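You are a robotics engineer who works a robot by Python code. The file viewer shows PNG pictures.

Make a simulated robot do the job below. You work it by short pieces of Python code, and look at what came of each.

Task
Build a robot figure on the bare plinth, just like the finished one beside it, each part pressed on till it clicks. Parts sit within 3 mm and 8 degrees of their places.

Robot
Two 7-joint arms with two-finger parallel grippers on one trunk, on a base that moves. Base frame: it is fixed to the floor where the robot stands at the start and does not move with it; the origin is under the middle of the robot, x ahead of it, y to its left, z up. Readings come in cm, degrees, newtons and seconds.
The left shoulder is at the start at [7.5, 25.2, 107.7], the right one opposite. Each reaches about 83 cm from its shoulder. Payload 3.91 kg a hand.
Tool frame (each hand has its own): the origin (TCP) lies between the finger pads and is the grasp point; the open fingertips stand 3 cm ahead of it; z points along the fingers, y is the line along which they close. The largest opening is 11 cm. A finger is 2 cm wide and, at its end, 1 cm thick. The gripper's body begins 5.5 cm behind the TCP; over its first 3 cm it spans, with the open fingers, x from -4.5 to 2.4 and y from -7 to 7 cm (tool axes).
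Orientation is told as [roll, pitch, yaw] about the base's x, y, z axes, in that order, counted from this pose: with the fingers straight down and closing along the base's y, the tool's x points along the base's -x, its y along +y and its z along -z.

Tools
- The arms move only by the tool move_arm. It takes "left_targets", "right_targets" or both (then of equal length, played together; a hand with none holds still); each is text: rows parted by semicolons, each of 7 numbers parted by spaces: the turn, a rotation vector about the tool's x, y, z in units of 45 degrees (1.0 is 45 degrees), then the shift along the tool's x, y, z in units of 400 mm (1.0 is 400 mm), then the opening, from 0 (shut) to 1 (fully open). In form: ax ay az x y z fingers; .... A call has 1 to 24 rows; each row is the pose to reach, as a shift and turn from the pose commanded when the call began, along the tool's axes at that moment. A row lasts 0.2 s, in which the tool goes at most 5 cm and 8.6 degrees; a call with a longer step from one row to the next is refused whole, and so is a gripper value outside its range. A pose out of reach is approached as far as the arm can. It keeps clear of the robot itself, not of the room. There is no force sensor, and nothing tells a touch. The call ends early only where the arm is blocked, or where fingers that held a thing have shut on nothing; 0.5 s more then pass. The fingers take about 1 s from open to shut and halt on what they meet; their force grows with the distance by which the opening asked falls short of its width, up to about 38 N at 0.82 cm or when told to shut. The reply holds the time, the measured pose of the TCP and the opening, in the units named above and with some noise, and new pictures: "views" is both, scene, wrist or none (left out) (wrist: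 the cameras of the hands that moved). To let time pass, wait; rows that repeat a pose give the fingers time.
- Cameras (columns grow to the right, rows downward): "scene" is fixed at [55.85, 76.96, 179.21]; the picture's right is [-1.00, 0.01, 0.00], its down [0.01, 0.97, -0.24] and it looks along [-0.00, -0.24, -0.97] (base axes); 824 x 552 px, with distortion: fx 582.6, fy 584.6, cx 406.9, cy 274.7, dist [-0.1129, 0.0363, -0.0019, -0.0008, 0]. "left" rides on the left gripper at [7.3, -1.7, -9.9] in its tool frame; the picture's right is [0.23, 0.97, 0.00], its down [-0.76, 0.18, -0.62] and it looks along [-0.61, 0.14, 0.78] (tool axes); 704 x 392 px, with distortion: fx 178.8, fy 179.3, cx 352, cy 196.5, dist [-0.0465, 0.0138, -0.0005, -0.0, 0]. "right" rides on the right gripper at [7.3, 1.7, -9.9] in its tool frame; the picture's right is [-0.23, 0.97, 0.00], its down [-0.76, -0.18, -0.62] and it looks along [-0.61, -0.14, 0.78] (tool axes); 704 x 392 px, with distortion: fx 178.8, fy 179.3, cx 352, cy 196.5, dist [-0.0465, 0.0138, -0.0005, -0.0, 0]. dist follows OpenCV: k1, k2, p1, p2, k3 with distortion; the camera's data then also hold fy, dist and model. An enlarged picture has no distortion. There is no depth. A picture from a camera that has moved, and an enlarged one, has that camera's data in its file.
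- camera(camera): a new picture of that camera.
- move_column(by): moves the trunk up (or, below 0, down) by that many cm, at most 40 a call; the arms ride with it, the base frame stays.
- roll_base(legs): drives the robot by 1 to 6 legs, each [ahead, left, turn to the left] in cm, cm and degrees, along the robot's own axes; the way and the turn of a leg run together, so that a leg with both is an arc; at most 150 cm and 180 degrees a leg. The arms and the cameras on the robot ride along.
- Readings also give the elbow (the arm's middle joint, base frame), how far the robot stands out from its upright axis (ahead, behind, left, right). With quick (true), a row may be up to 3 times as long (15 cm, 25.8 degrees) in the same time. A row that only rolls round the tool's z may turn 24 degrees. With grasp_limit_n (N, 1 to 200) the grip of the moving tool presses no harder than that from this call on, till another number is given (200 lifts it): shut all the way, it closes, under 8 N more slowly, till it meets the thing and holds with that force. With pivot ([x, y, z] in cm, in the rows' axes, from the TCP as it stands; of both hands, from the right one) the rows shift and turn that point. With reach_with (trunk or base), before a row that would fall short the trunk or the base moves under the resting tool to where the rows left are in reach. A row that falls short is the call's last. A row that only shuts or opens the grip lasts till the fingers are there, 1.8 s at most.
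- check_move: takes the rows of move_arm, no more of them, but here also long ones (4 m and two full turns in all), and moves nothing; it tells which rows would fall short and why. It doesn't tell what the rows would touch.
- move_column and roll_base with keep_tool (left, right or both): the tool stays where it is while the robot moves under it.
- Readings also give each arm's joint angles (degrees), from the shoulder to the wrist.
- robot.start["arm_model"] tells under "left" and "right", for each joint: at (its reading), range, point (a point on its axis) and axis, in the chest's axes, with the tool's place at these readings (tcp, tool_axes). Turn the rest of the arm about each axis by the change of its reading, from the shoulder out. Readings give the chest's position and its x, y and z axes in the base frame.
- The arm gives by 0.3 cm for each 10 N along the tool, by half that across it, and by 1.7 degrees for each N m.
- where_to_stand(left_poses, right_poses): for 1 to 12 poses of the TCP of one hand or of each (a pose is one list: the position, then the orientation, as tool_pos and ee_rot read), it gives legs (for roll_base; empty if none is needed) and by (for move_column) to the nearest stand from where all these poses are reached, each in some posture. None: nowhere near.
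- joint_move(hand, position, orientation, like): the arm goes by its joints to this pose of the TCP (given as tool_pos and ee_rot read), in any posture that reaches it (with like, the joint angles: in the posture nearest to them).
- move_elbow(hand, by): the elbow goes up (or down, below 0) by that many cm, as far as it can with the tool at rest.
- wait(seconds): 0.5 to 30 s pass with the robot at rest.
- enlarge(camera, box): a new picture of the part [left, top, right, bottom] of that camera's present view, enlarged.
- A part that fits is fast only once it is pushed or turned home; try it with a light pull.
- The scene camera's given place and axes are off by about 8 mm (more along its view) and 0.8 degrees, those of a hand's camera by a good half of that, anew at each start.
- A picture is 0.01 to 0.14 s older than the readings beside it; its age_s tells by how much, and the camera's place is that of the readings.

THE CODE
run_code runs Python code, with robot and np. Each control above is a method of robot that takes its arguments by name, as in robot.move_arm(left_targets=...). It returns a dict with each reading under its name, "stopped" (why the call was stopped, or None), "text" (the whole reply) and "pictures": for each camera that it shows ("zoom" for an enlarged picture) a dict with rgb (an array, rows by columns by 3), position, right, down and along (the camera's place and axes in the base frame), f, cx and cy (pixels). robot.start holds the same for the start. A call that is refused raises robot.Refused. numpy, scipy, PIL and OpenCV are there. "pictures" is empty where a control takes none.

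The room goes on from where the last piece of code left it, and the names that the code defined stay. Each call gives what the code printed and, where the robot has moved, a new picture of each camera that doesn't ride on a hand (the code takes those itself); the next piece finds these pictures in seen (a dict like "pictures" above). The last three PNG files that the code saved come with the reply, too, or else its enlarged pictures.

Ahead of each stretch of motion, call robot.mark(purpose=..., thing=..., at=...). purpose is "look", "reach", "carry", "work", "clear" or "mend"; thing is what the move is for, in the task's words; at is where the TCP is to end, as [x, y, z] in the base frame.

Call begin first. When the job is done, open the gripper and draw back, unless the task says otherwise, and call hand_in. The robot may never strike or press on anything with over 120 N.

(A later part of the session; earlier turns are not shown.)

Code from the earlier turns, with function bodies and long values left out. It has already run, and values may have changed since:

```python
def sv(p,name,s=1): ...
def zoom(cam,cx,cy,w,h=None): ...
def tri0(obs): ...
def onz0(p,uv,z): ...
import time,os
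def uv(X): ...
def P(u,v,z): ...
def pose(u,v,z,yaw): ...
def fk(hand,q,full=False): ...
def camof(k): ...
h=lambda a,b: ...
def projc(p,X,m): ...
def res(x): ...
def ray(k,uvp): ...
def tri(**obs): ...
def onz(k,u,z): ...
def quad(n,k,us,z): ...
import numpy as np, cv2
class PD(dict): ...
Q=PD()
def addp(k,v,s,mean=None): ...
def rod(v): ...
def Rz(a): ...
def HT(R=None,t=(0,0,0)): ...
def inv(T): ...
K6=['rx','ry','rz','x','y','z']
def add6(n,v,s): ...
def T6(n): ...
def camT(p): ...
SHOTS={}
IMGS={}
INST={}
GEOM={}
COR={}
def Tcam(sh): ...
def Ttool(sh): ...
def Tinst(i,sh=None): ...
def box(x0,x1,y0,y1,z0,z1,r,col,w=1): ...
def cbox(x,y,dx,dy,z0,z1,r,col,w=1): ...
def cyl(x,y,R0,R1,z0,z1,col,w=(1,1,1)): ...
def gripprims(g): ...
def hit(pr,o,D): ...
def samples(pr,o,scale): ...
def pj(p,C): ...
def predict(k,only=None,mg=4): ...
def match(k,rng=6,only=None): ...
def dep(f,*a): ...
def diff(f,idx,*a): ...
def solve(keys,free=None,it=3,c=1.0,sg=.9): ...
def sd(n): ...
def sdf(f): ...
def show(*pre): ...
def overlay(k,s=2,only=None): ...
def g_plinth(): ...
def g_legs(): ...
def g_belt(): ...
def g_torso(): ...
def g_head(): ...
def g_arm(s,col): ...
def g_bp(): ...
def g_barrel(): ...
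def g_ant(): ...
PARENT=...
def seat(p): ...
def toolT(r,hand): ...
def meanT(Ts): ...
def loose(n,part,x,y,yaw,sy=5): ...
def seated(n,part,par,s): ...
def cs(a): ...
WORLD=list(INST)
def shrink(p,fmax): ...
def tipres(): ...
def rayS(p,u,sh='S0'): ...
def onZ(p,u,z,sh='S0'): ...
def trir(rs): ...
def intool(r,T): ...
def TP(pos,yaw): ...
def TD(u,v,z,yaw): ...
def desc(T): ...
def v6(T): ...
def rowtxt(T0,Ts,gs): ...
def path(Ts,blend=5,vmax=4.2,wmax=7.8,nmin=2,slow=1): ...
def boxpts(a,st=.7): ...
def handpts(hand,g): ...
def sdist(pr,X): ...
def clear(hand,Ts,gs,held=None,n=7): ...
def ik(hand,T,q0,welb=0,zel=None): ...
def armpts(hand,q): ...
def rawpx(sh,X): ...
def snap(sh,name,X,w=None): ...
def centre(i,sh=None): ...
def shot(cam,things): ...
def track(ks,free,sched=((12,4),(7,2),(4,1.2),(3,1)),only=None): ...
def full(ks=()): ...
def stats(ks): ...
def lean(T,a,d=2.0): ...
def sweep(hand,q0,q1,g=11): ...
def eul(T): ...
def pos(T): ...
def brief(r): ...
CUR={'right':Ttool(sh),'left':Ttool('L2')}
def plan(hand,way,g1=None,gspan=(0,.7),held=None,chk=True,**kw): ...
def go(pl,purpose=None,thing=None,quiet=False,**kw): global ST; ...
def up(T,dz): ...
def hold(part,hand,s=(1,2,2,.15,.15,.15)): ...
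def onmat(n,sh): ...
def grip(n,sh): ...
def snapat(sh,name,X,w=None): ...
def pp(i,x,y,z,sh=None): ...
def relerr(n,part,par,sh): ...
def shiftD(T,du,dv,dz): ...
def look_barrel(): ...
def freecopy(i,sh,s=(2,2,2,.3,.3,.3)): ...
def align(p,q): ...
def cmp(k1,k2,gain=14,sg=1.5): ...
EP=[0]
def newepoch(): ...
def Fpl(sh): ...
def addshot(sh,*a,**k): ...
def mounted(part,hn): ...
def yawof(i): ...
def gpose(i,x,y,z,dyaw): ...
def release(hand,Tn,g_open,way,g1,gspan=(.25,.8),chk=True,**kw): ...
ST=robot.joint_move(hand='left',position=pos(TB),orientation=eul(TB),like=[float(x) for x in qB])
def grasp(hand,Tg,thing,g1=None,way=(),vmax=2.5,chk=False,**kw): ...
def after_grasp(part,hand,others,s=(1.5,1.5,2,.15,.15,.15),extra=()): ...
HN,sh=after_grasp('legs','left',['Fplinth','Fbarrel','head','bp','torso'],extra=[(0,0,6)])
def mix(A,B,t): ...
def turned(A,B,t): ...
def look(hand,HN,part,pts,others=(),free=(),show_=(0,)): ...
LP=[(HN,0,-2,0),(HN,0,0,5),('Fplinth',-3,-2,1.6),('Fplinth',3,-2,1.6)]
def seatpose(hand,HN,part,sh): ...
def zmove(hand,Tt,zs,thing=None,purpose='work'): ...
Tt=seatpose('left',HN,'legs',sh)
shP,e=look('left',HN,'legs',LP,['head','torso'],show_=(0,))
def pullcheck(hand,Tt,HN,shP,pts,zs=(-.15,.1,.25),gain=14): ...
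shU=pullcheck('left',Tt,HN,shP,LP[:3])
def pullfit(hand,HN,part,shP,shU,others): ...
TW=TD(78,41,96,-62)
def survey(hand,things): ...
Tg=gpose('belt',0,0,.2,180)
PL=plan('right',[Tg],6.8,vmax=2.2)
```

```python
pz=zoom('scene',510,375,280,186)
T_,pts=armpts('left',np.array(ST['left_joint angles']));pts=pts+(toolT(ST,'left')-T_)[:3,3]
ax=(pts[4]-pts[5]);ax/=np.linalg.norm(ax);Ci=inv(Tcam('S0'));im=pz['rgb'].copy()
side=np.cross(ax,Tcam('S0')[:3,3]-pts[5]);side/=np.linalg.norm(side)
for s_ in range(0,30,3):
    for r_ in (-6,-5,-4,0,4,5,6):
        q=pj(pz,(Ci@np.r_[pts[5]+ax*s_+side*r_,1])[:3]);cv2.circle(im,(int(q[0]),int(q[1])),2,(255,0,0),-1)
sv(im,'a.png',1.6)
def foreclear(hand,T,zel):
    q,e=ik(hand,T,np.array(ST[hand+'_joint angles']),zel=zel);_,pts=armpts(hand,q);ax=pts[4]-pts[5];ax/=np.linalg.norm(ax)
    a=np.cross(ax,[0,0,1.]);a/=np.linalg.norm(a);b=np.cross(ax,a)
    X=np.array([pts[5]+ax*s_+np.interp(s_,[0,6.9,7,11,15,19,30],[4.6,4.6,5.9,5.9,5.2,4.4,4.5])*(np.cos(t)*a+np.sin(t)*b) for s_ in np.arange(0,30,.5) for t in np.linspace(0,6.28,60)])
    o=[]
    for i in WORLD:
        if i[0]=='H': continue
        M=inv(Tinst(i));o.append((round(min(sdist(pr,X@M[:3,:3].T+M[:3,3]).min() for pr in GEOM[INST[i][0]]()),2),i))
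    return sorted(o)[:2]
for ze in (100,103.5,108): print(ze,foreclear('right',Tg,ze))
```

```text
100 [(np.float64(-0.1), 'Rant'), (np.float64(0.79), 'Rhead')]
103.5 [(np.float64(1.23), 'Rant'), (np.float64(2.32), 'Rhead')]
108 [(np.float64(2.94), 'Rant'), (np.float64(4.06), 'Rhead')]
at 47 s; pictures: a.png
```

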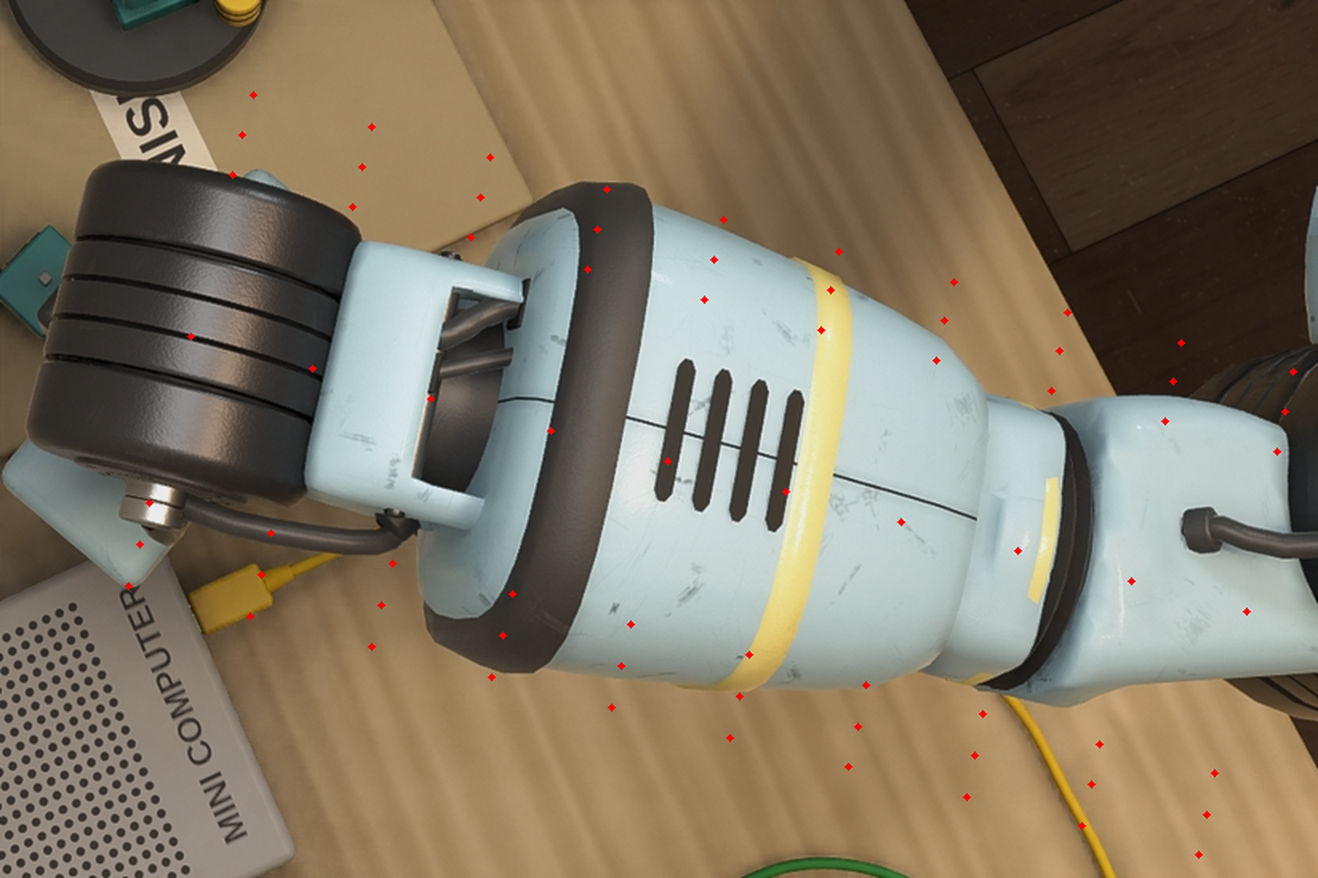

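```python
robot.mark(purpose='reach',thing='red belt',at=pos(Tg))
ST=robot.move_elbow(hand='right',by=5);brief(ST)
def refresh(hand,things):
    sh,ks=shot(hand,things);track(ks,['s.'+sh]);print(full(ks));stats(ks)
    print('fit-cmd',desc(Ttool(sh))-desc(CUR[hand]));CUR[hand]=meanT([CUR[hand]]+[Ttool(sh)]*4);sv(overlay(ks[0]),'a.png');return sh
sh=refresh('right',['belt','Rlegs','Rtorso'])
Tg=gpose('belt',0,0,.22,180)
PL=plan('right',[Tg],6.8,vmax=2.2)
Tb=TP((Tinst('Flegs')@seat('belt'))[:3,3]+[0,0,3.2],0)
print(robot.check_move(right_targets=rowtxt(CUR['right'],[Tg,up(Tg,12),up(Tb,7),Tb],[5]*4))['text'])
```

```text
t 48.1 stopped None trunk [-34.1, 17.3]
  left [ 78.18  41.13  95.94  -0.2   -0.1  -62.1 ] gap 5.17 [127.2, 45.3, -86.1, 83.6, 93.4, -98.4, -25.8] elbow z 110.66
  right [ 87.65  -0.91  89.23   0.     0.   -59.6 ] gap 7.01 [129.6, 11.1, -108.0, 51.6, 106.6, -82.4, 99.8] elbow z 111.2
(11077, 0.348)
R11_belt belt:51/0.20
R11_Rlegs Rbelt:9/0.23 Rblue:41/0.30 Rbp:23/0.18 Rlegs:68/0.66 Rplinth:3/0.11 Rtorso:29/0.26
R11_Rtorso Rblue:31/0.21 Rbp:22/0.31 Rhead:13/0.10 Rtorso:20/0.54
fit-cmd [-0.02  -0.057  0.019  0.045  0.02   0.008]
6 rows; fing-mat 0.22@5, fing-belt 0.70@4, body-wall 0.98@5, body-Rblue 1.09@5, fing-Rblue 1.92@0, wrist-Rblue 2.36@5, fing-wall 2.40@0
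every row is in reach
every row is in reach
at 48 s; pictures: scene, a.png
```

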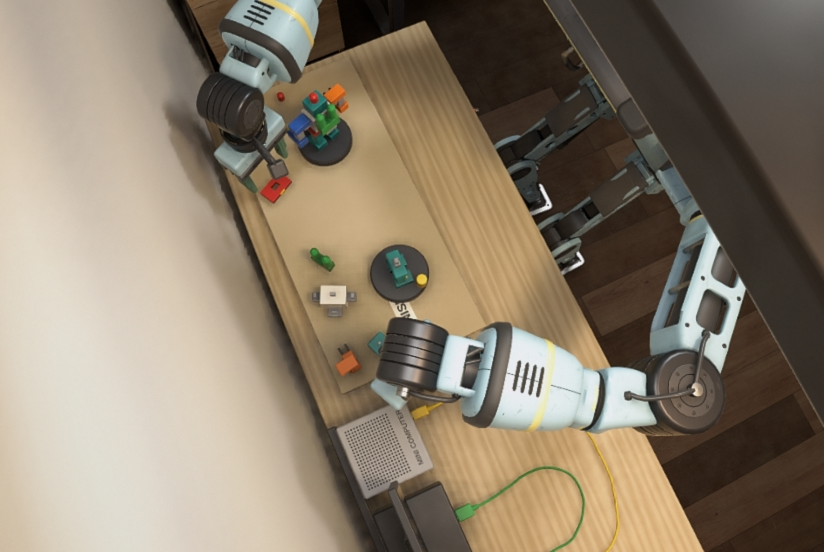

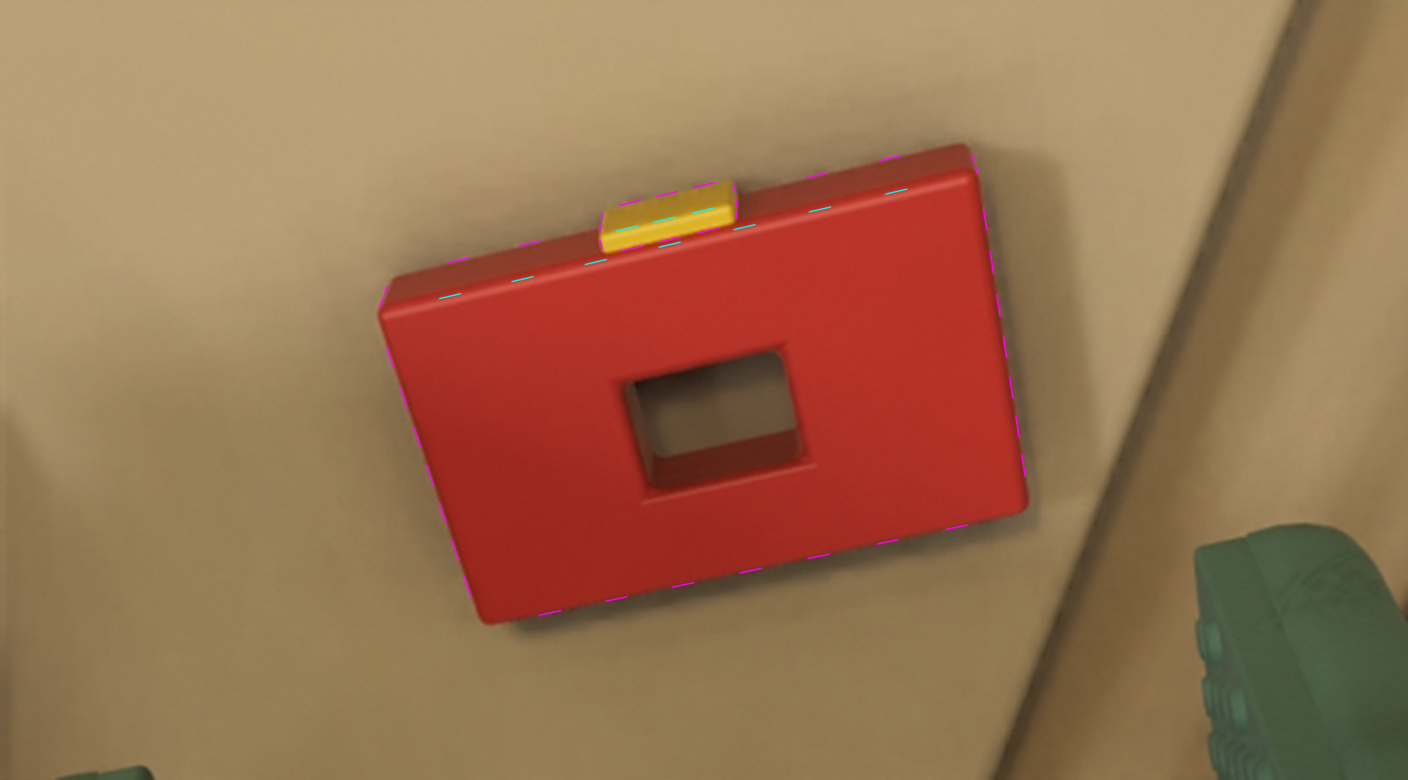

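```python
Ti=inv(Tinst('belt'))
for u_,z_ in [((707,366),.9),((725,444),.1),((728,473),.9),((793,405),.9),((639,435),.9),((645,420),.1)]: print((Ti@np.r_[onZ(IMGS['R11_belt']['p'],h(*u_),Q['matz']+z_,'R11'),1])[:3])
grasp('right',Tg,'red belt',6.8,vmax=2.0)
HN,sh=after_grasp('belt','right',['Rlegs','Rplinth'],extra=[(0,2,0),(0,-2,0)])
G=grip(HN,sh);Tt=Tinst('Flegs')@seat('belt')@inv(G);print(desc(Tt))
C=CUR['right']
PL=plan('right',[shiftD(C,-.3,1.5,9),turned(shiftD(C,-4,9,13),Tt,.15),up(Tt,5.5),up(Tt,2.2)],held=('belt',G),blend=[4,4,2],vmax=3.8)
```

```text
[ 0.523 -0.062  0.9  ]
[-0.548  0.031  0.1  ]
[-0.504 -0.015  0.9  ]
[-0.003 -0.74   0.9  ]
[0.035 0.698 0.9  ]
[-0.146  0.719  0.1  ]
t 50.5 stopped None trunk [-34.1, 17.3]
  left [ 78.18  41.12  95.94  -0.2   -0.1  -62.1 ] gap 5.17 [126.9, 45.3, -86.2, 83.5, 93.3, -98.2, -25.8] elbow z 110.61
  right [ 87.9   -0.68  82.31  -0.1    0.1  -59.5 ] gap 5.29 [122.8, 9.3, -109.7, 48.1, 104.4, -76.8, 98.7] elbow z 107.21
["right joints allow a turn about the tool's z of: [70.0, -270.0]"]
  meas-cmd [ 0.18  0.12  0.04 -0.1   0.1   0.15] gap 5.29 t 50.5
(292, 0.418)
(11364, 0.344)
R12_Hbelt Hbelt:52/0.17
R12_Rlegs Rbelt:7/0.79 Rblue:17/0.19 Rlegs:31/0.59 Rplinth:1/0.05
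R12_Rplinth Rlegs:72/0.55 Rplinth:11/0.54
R12_x0 Hbelt:47/0.20
R12_x1 Hbelt:49/0.18
p.Hbelt.rx=0.052(0.268) p.Hbelt.ry=0.092(0.262) p.Hbelt.rz=-0.319(0.162) p.Hbelt.x=-0.030(0.021) p.Hbelt.y=0.022(0.013) p.Hbelt.z=-0.004(0.060)
matz=79.058(0.060)
fit-cmd [ 0.126  0.113  0.01  -0.105  0.069  0.125]
moved by [ 0.004 -0.139 -0.001  0.158  0.024 -0.192]
[[ 1.     0.006  0.002 -0.03 ]
 [ 0.006 -1.     0.001 -0.022]
 [ 0.002 -0.001 -1.     3.224]
 [ 0.     0.     0.     1.   ]]
[73.297 23.299 89.909 -0.026  0.091 -0.039]
15 rows; part-Flegs 0.31@14, part-mat 0.71@0, body-wall 0.90@0, fing-mat 0.94@0, body-Rblue 1.36@0, fing-Flegs 2.29@14, wrist-wall 2.30@0
every row is in reach
at 51 s; pictures: scene, c.png, a.png
```

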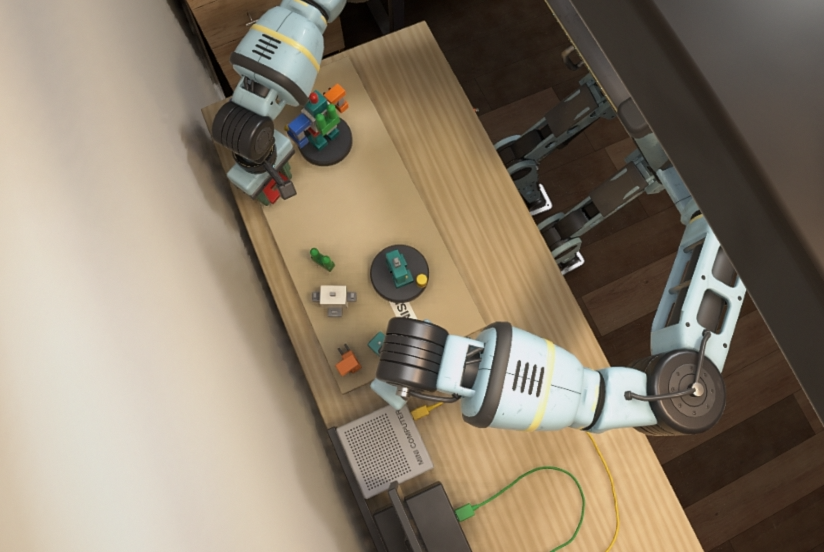

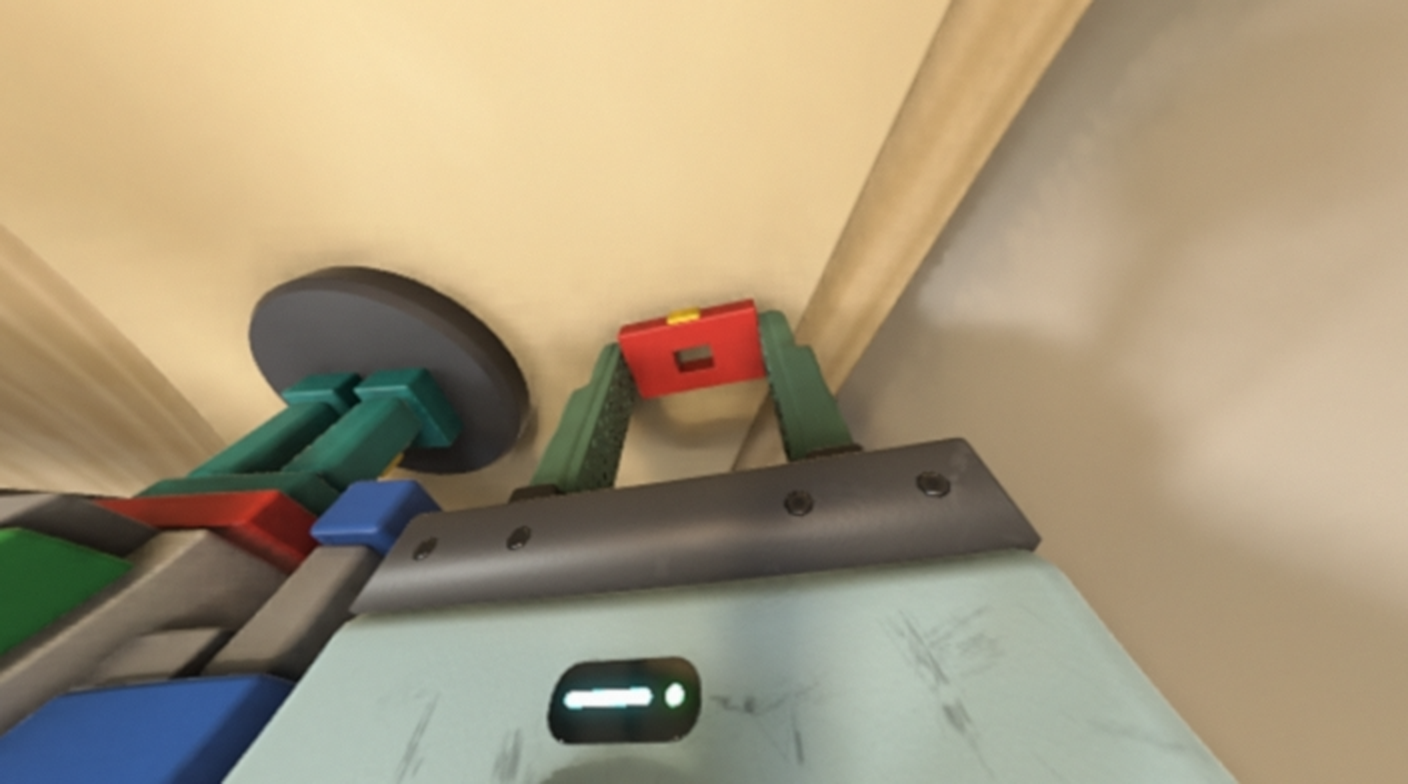

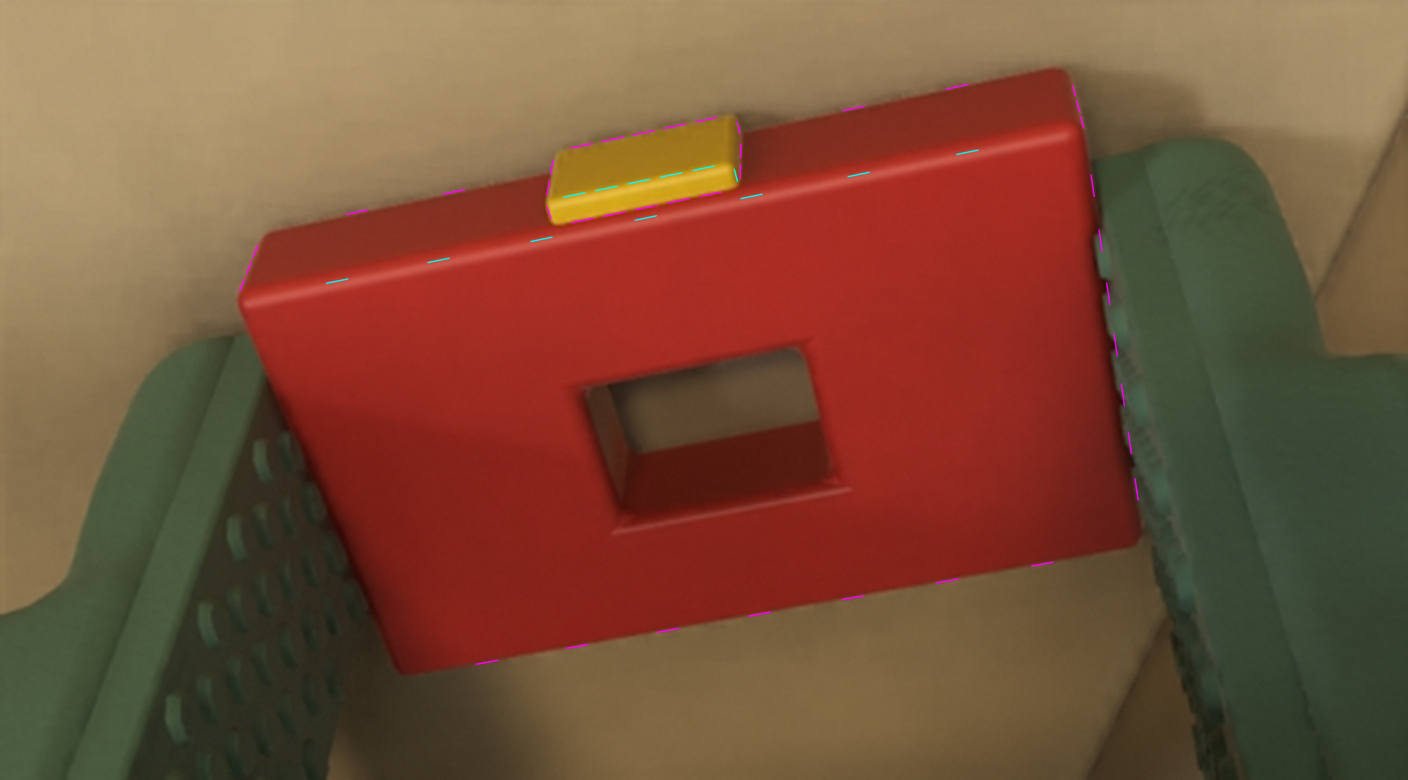

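```python
go(PL,'carry','red belt')
LP=[(HN,0,0,0),('Flegs',1,0,2.5),('Fplinth',3,-3,2),('Fplinth',3,3,1.6)]
sh,e=look('right',HN,'belt',LP,['head','bp','orange'],show_=(0,1))
```

```text
t 54.4 stopped None trunk [-34.1, 17.3]
  left [ 78.17  41.12  95.95  -0.3   -0.1  -62.2 ] gap 5.17 [127.0, 45.3, -86.2, 83.6, 93.4, -98.3, -25.8] elbow z 110.49
  right [73.25 23.22 92.13  0.2  -0.1  -0.1 ] gap 5.29 [126.3, -12.1, -91.1, 57.3, 95.2, -90.6, 71.7] elbow z 110.39
["right joints allow a turn about the tool's z of: [100.0, -240.0]"]
  meas-cmd [-0.05 -0.08  0.02  0.23 -0.19 -0.06] gap 5.29 t 54.4
(12120, 0.339)
R13_x0 Flegs:19/1.29 Fplinth:9/0.12 Hbelt:44/0.48 bp:7/0.49 torso:41/0.62
R13_x1 Fbarrel:16/0.08 Flegs:90/0.40 Fplinth:32/0.22 Hbelt:36/0.29
R13_x2 Fbarrel:33/0.14 Flegs:43/0.21 Fplinth:39/0.33
R13_x3 Fbarrel:17/0.21 Flegs:78/0.34 Fplinth:35/0.32
R13_head Fplinth:4/0.23 Hbelt:1/0.41 head:49/0.20 orange:13/0.22 torso:8/0.24
R13_bp Hbelt:7/0.04 bp:43/0.57 torso:61/0.34
R13_orange head:8/0.04 orange:23/0.24
fit-cmd [-0.039  0.004 -0.013  0.266 -0.157  0.025]
part-seat (u,v,z,ru,rv,rz) [-0.024  0.03   2.185  0.226 -0.097  0.044] sd [0.015 0.011 0.02  0.265 0.26  0.165]
at 54 s; pictures: scene, a.png, b.png
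```

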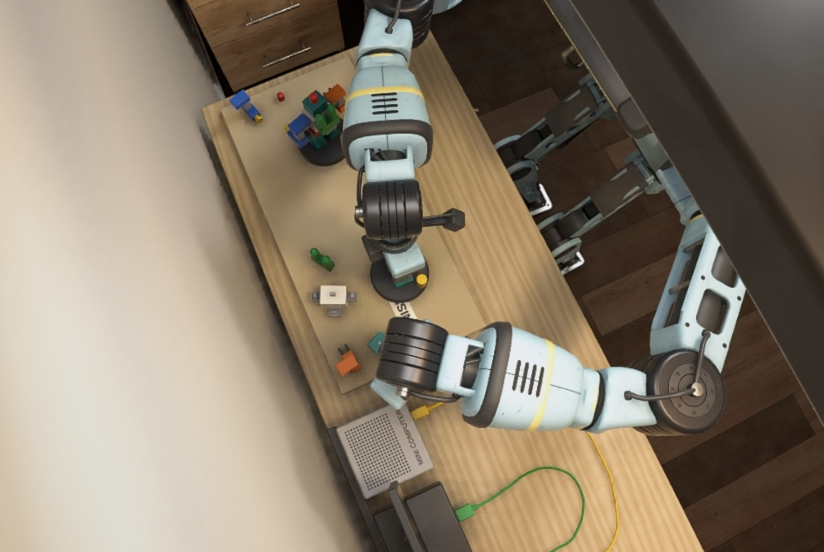

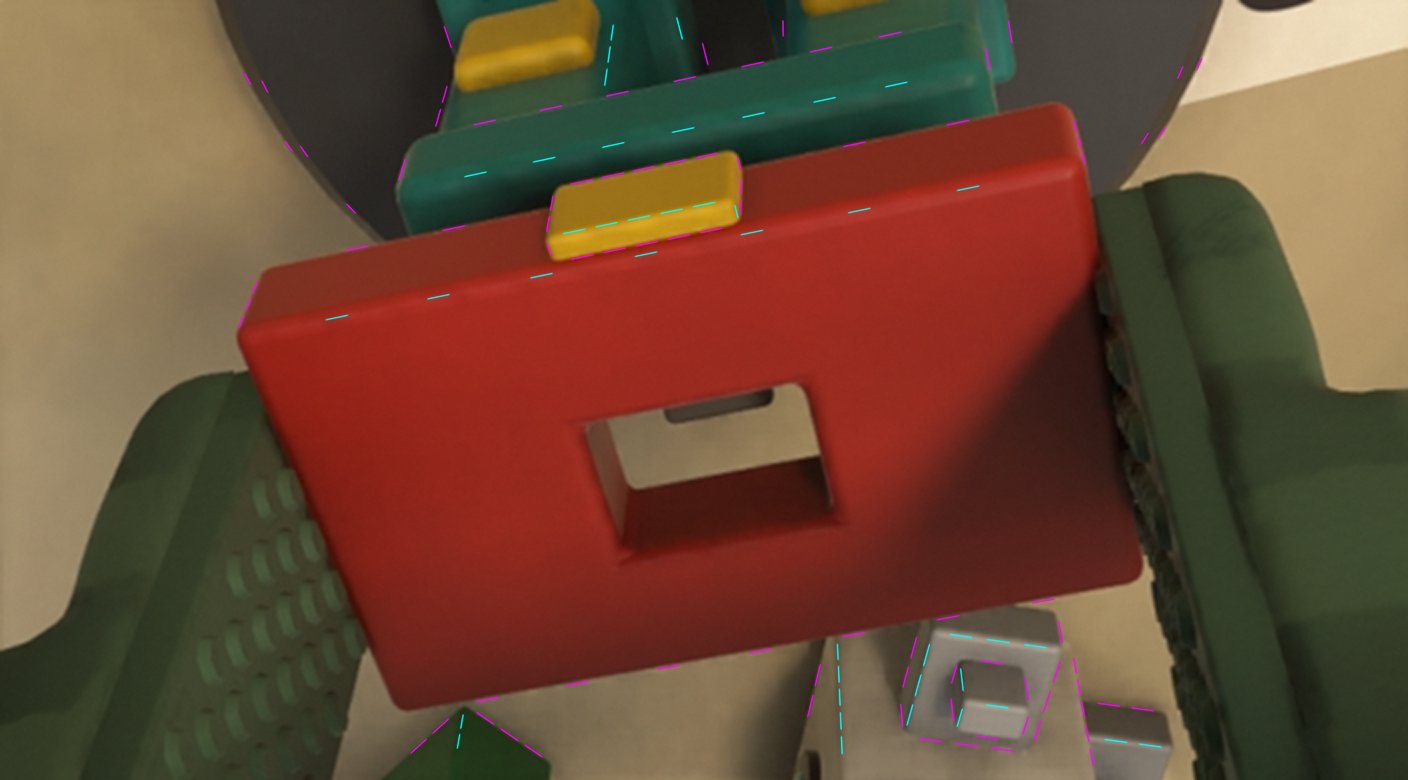

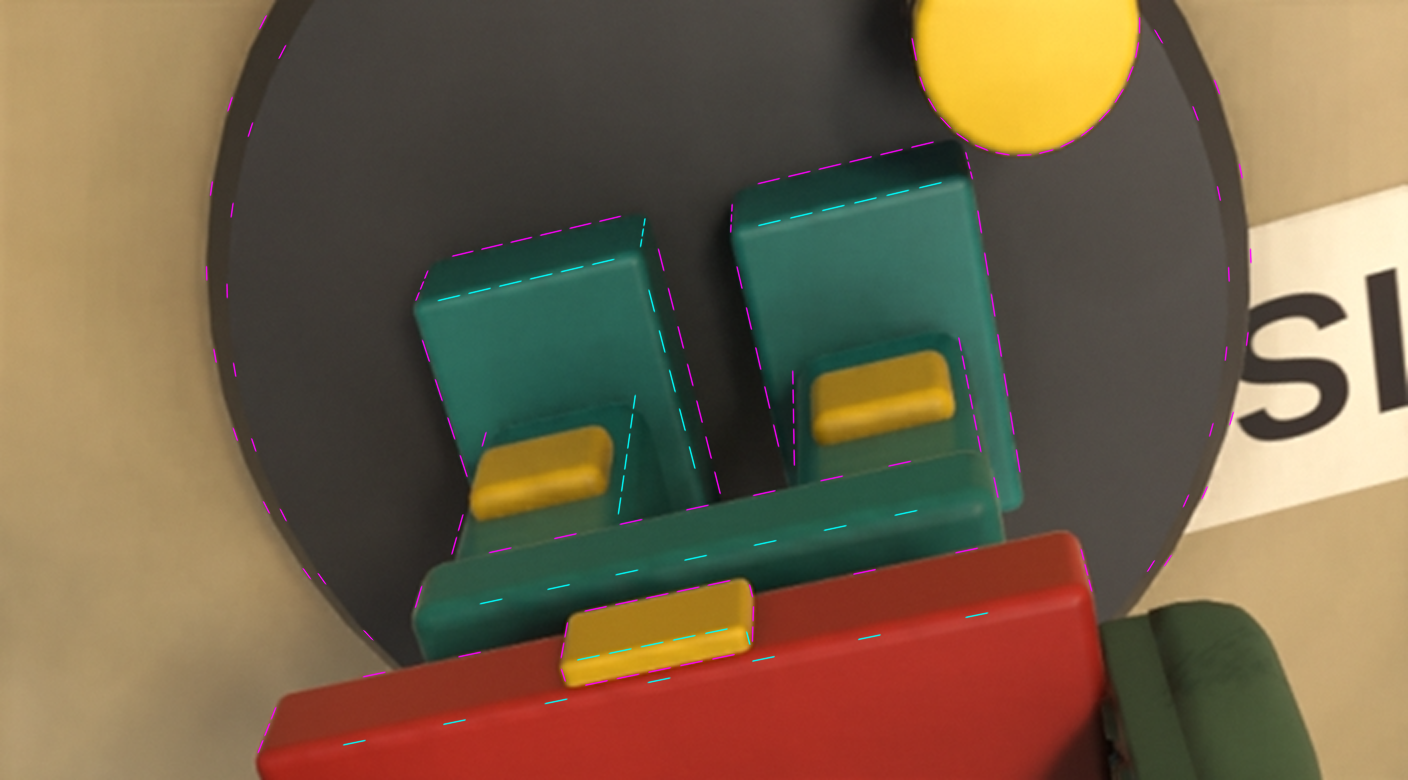

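```python
Tt=seatpose('right',HN,'belt',sh)
z=zmove('right',Tt,(2.0,1.65,1.25,.9,.55),'red belt')
if z<.85: z=zmove('right',Tt,(.25,-.05,-.3,-.5),'red belt')
shP,e=look('right',HN,'belt',LP,['head','bp'],show_=(0,))
```

```text
meas-cmd [ 0.02 -0.02 -0.2  -0.23  0.12  0.06] gap 5.29 t 55.8
  cmd 0.55 -> at 0.35
  meas-cmd [ 0.03  0.03  0.51 -0.13  0.02  0.06] gap 5.29 t 56.8
  cmd -0.50 -> at 0.01
(12744, 0.338)
R14_x0 Flegs:49/0.86 Fplinth:8/0.23 Hbelt:43/0.37 torso:11/0.60
R14_x1 Fbarrel:15/0.36 Flegs:79/0.37 Fplinth:24/0.23 Hbelt:36/0.31
R14_x2 Fbarrel:39/0.22 Flegs:43/0.16 Fplinth:39/0.43
R14_x3 Fbarrel:12/0.18 Flegs:57/0.25 Fplinth:29/0.33
R14_head head:52/0.26 orange:11/0.23 torso:3/0.78
R14_bp Hbelt:1/0.20 bp:29/0.61 torso:44/0.60
fit-cmd [ 0.029  0.002  0.474 -0.211  0.091 -0.003]
part-seat (u,v,z,ru,rv,rz) [ 0.03  -0.004 -0.02  -0.11   0.078  0.003] sd [0.014 0.007 0.018 0.234 0.248 0.146]
at 57 s; pictures: scene, a.png
```

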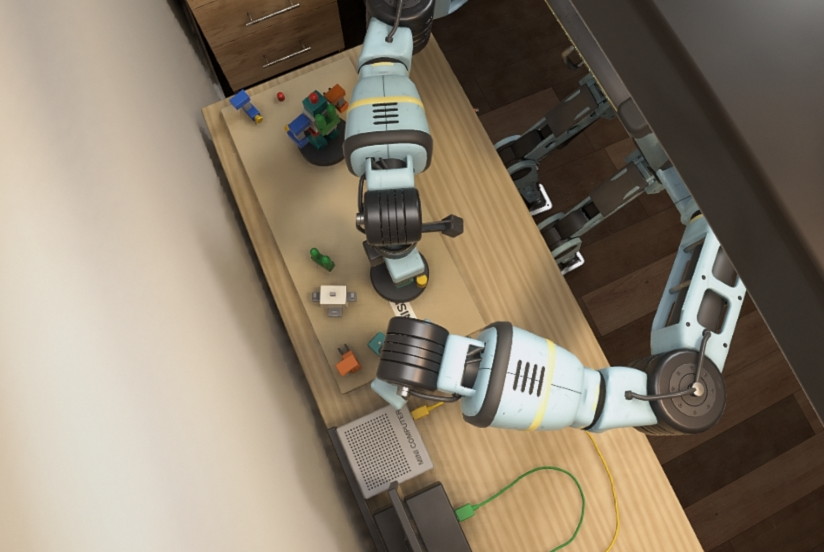

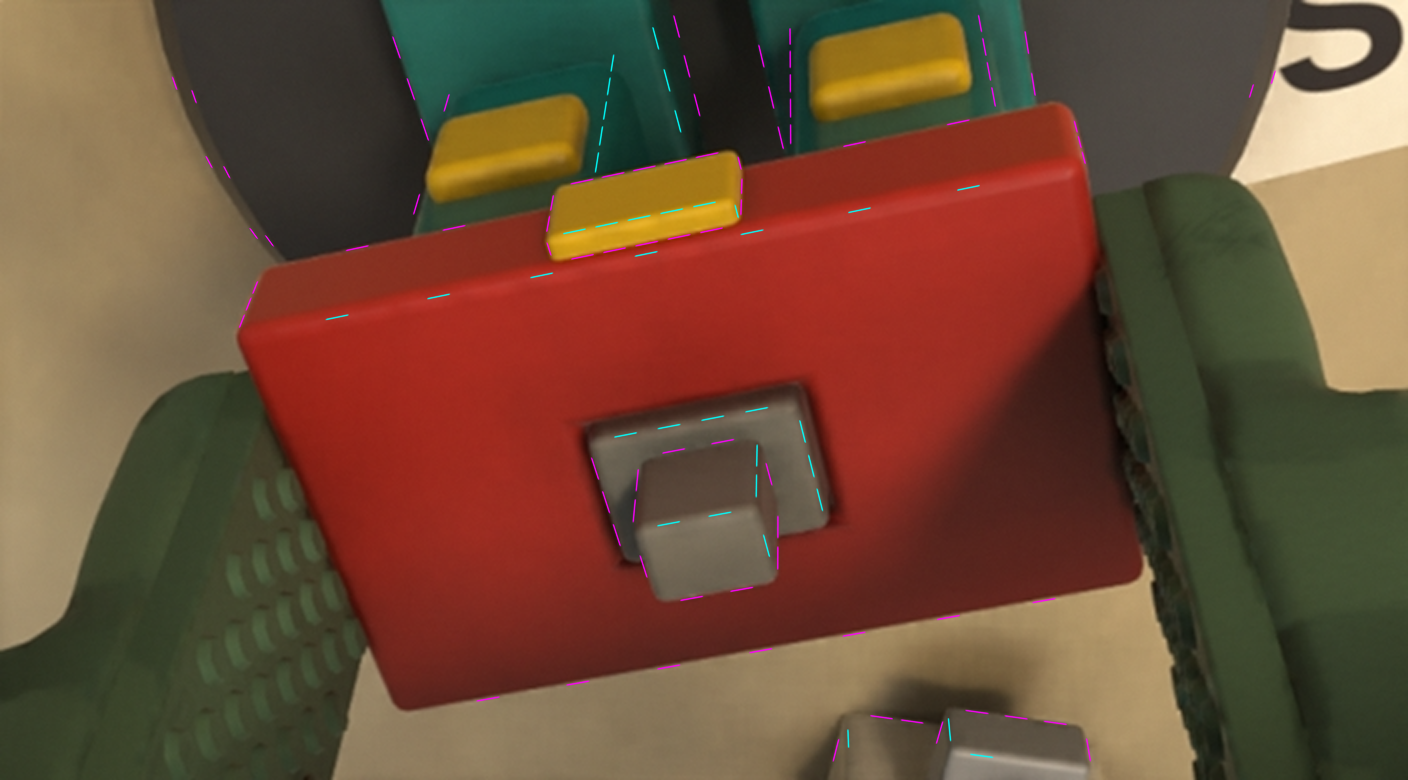

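```python
shU=pullcheck('right',Tt,HN,shP,LP,zs=(-.15,.12,.3))
pullfit('right',HN,'belt',shP,shU,['head','torso','bp','orange'])
os.remove('b.png');os.remove('c.png')
```

```text
meas-cmd [ 0.1  -0.05 -0.13 -0.23  0.22  0.06] gap 5.29 t 57.7
  cmd 0.30 -> at 0.17
static (265, 0.451) hand moved [ 0.038 -0.028  0.188]
figure against hand, change (rx,ry,rz,x,y,z): [-0.083 -0.03   0.074  0.003 -0.024 -0.186] sd z 0.010 (395, 0.255)
at 58 s; pictures: scene, a.png
```

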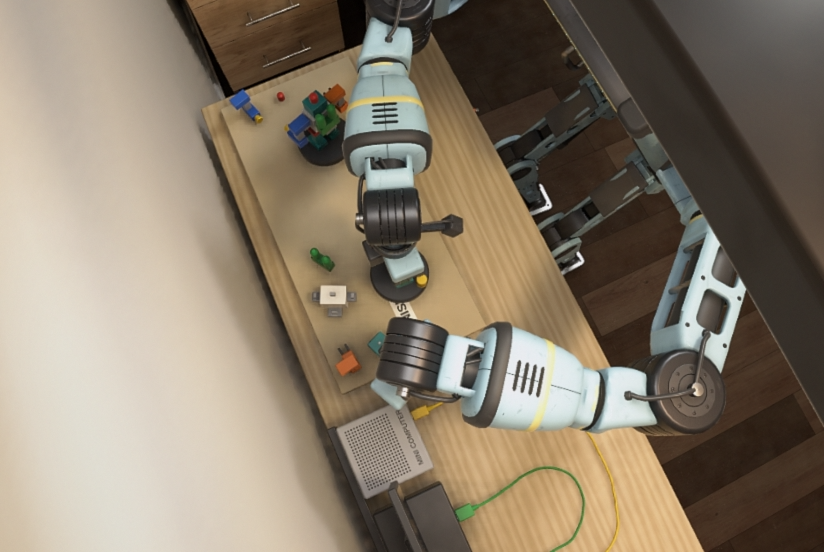

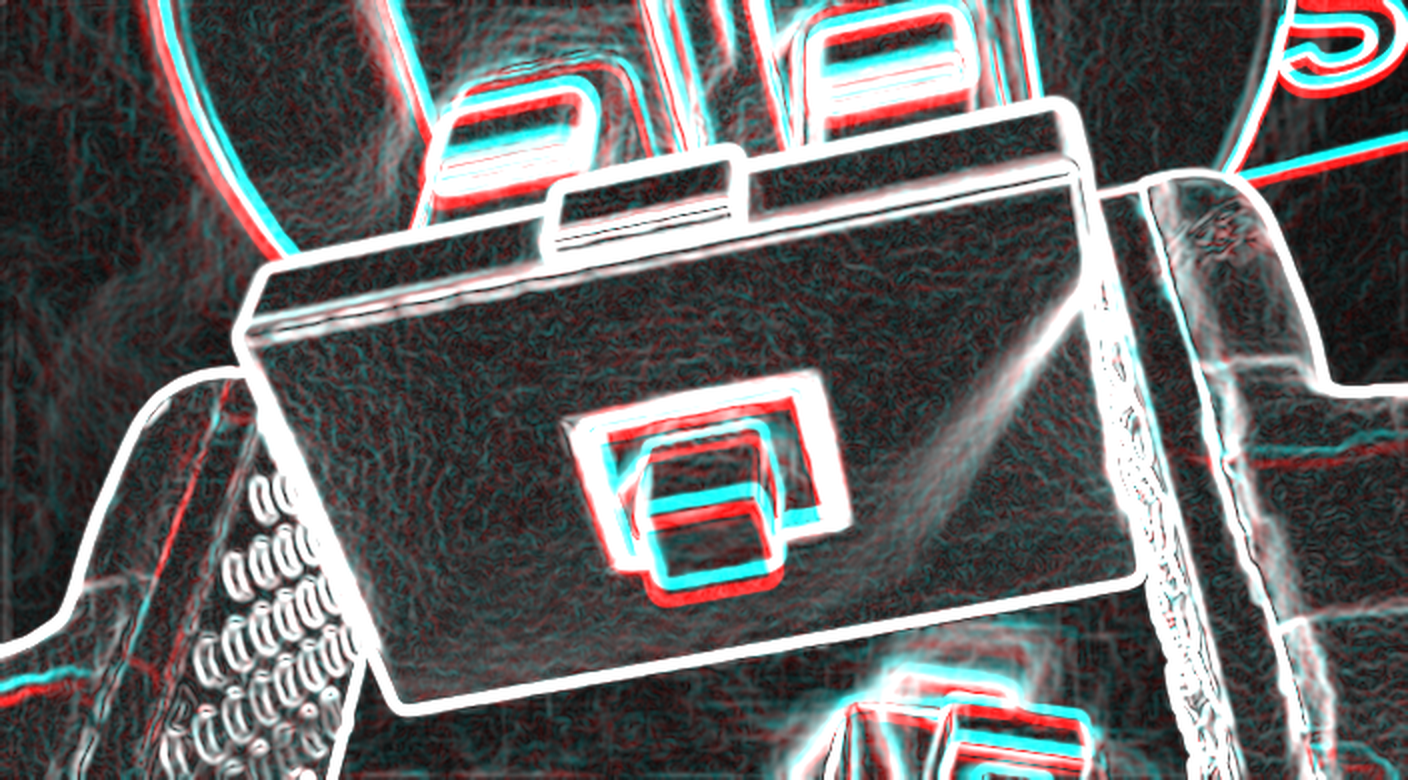

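```python
z=zmove('right',Tt,(.8,1.6,2.3,2.5),'red belt','mend')
sh,e=look('right',HN,'belt',LP,['head','bp'],show_=(0,))
Tt=seatpose('right',HN,'belt',sh)
z=zmove('right',Tt,(2.1,1.7,1.3,.95,.65),'red belt','mend')
sh,e=look('right',HN,'belt',LP,['head','bp'],show_=(0,))
```

```text
meas-cmd [ 0.2  -0.07 -0.   -0.23  0.12  0.06] gap 5.29 t 58.8
  cmd 2.50 -> at 2.50
(13450, 0.335)
R16_x0 Flegs:19/1.23 Fplinth:12/0.07 Hbelt:44/0.34 bp:6/0.85 torso:35/0.75
R16_x1 Fbarrel:16/0.10 Flegs:94/0.39 Fplinth:34/0.23 Hbelt:35/0.17
R16_x2 Fbarrel:33/0.14 Flegs:39/0.13 Fplinth:37/0.31
R16_x3 Fbarrel:16/0.15 Flegs:76/0.29 Fplinth:34/0.24
R16_head Fplinth:6/0.09 head:40/0.29 orange:14/0.07 torso:5/0.30
R16_bp Hbelt:7/0.15 bp:37/0.71 torso:67/0.36
fit-cmd [ 0.086 -0.018 -0.062 -0.291  0.146 -0.06 ]
part-seat (u,v,z,ru,rv,rz) [ 0.086 -0.028  2.442 -0.151  0.168 -0.043] sd [0.014 0.008 0.018 0.218 0.239 0.133]
  meas-cmd [ 0.07 -0.01  0.07 -0.01 -0.04  0.07] gap 5.29 t 60.0
  cmd 0.65 -> at 0.72
(14121, 0.334)
R17_x0 Flegs:37/1.00 Fplinth:10/0.16 Hbelt:44/0.26 torso:23/0.52
R17_x1 Fbarrel:17/0.22 Flegs:83/0.46 Fplinth:28/0.26 Hbelt:37/0.52
R17_x2 Fbarrel:39/0.32 Flegs:43/0.32 Fplinth:39/0.37
R17_x3 Fbarrel:15/0.45 Flegs:64/0.43 Fplinth:32/0.29
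R17_head Fplinth:2/0.18 head:49/0.21 orange:12/0.09 torso:4/0.48
R17_bp Hbelt:4/0.17 bp:37/0.61 torso:52/0.48
fit-cmd [-0.028  0.032  0.083 -0.063  0.02   0.024]
part-seat (u,v,z,ru,rv,rz) [-0.032  0.027  0.731 -0.114  0.104  0.012] sd [0.013 0.007 0.017 0.205 0.231 0.124]
at 60 s; pictures: scene, a.png
```

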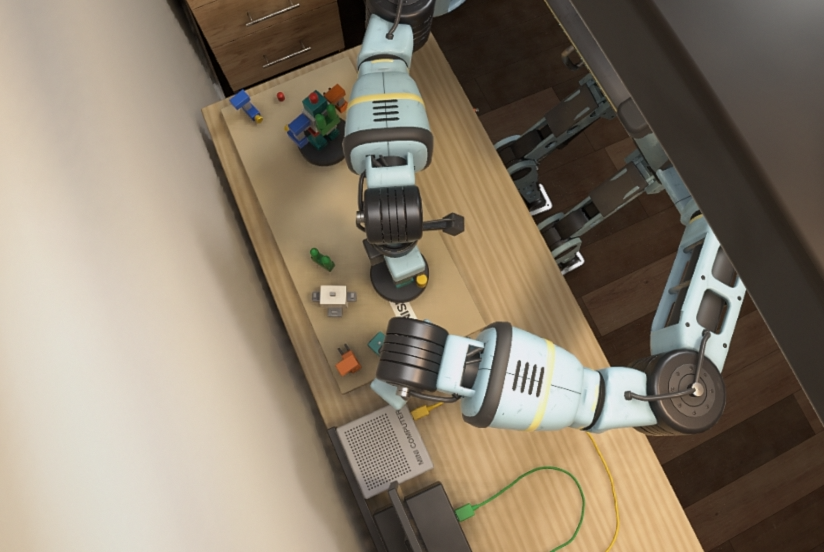

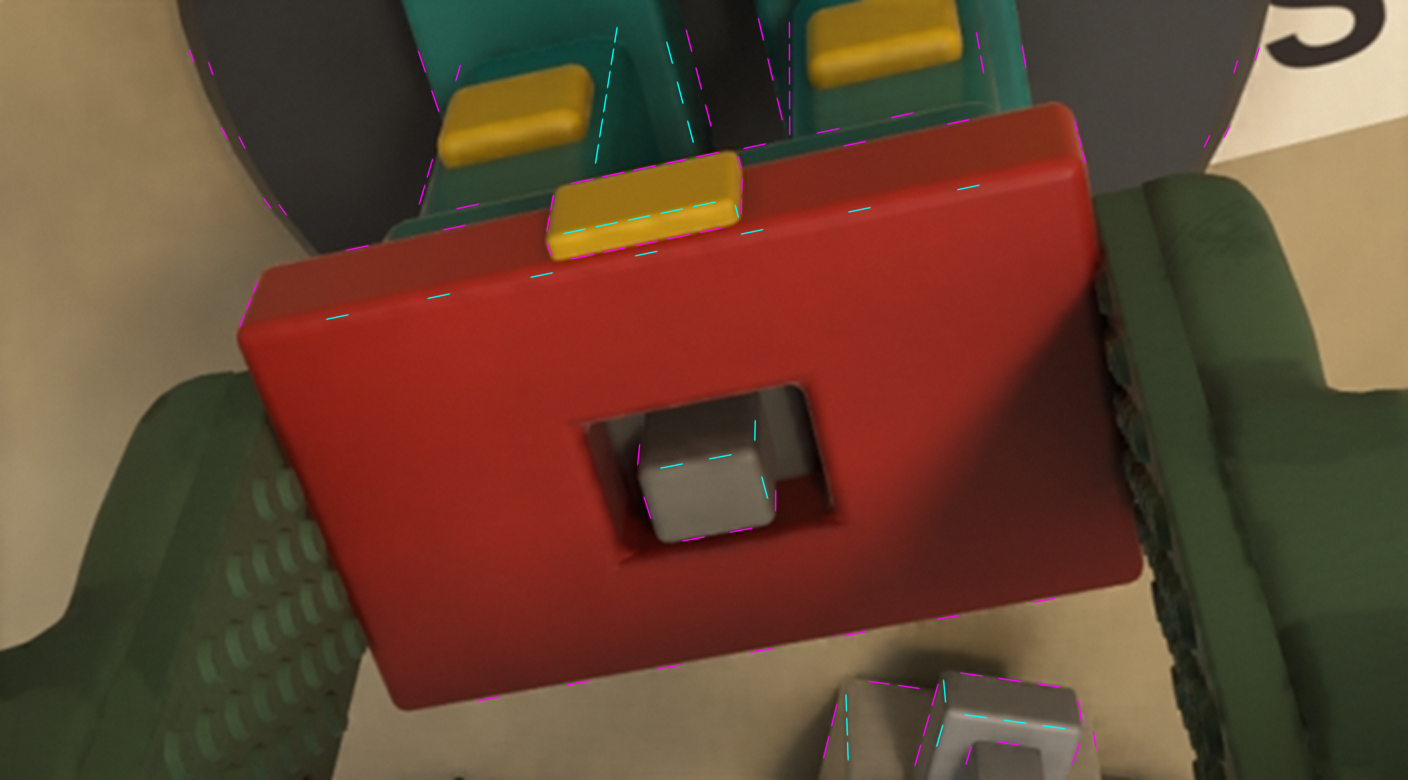

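```python
z=zmove('right',Tt,(.35,0,-.35,-.7,-1.0),'red belt','work')
shP,e=look('right',HN,'belt',LP,['head','bp'],show_=(0,));sv(overlay(shP+'_x0'),'p.png')
shU=pullcheck('right',Tt,HN,shP,LP,zs=(-.55,-.15,.1,.2))
pullfit('right',HN,'belt',shP,shU,['head','torso','bp','orange'])
os.remove('b.png');os.remove('c.png')
```

```text
meas-cmd [ 0.01 -0.1   1.04 -0.11 -0.14 -0.03] gap 5.29 t 61.2
  cmd -1.00 -> at 0.04
(14738, 0.334)
R18_x0 Flegs:47/1.00 Fplinth:8/0.18 Hbelt:43/0.25 torso:11/0.48
R18_x1 Fbarrel:16/0.38 Flegs:74/0.40 Fplinth:24/0.21 Hbelt:36/0.21
R18_x2 Fbarrel:39/0.16 Flegs:41/0.18 Fplinth:39/0.39
R18_x3 Fbarrel:12/0.21 Flegs:57/0.30 Fplinth:29/0.31
R18_head head:52/0.19 orange:13/0.12
R18_bp Hbelt:1/0.27 bp:32/0.51 torso:43/0.70
fit-cmd [-0.035  0.039  0.985 -0.037 -0.072 -0.001]
part-seat (u,v,z,ru,rv,rz) [-0.031  0.037 -0.019 -0.072  0.029 -0.012] sd [0.013 0.006 0.017 0.195 0.226 0.117]
  meas-cmd [ 0.02  0.1  -0.1  -0.21  0.06 -0.03] gap 5.29 t 62.2
  cmd 0.20 -> at 0.10
static (254, 0.353) hand moved [0.057 0.052 0.188]
figure against hand, change (rx,ry,rz,x,y,z): [ 0.105  0.149  0.083  0.042  0.006 -0.193] sd z 0.010 (395, 0.283)
at 62 s; pictures: scene, p.png, a.png
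```

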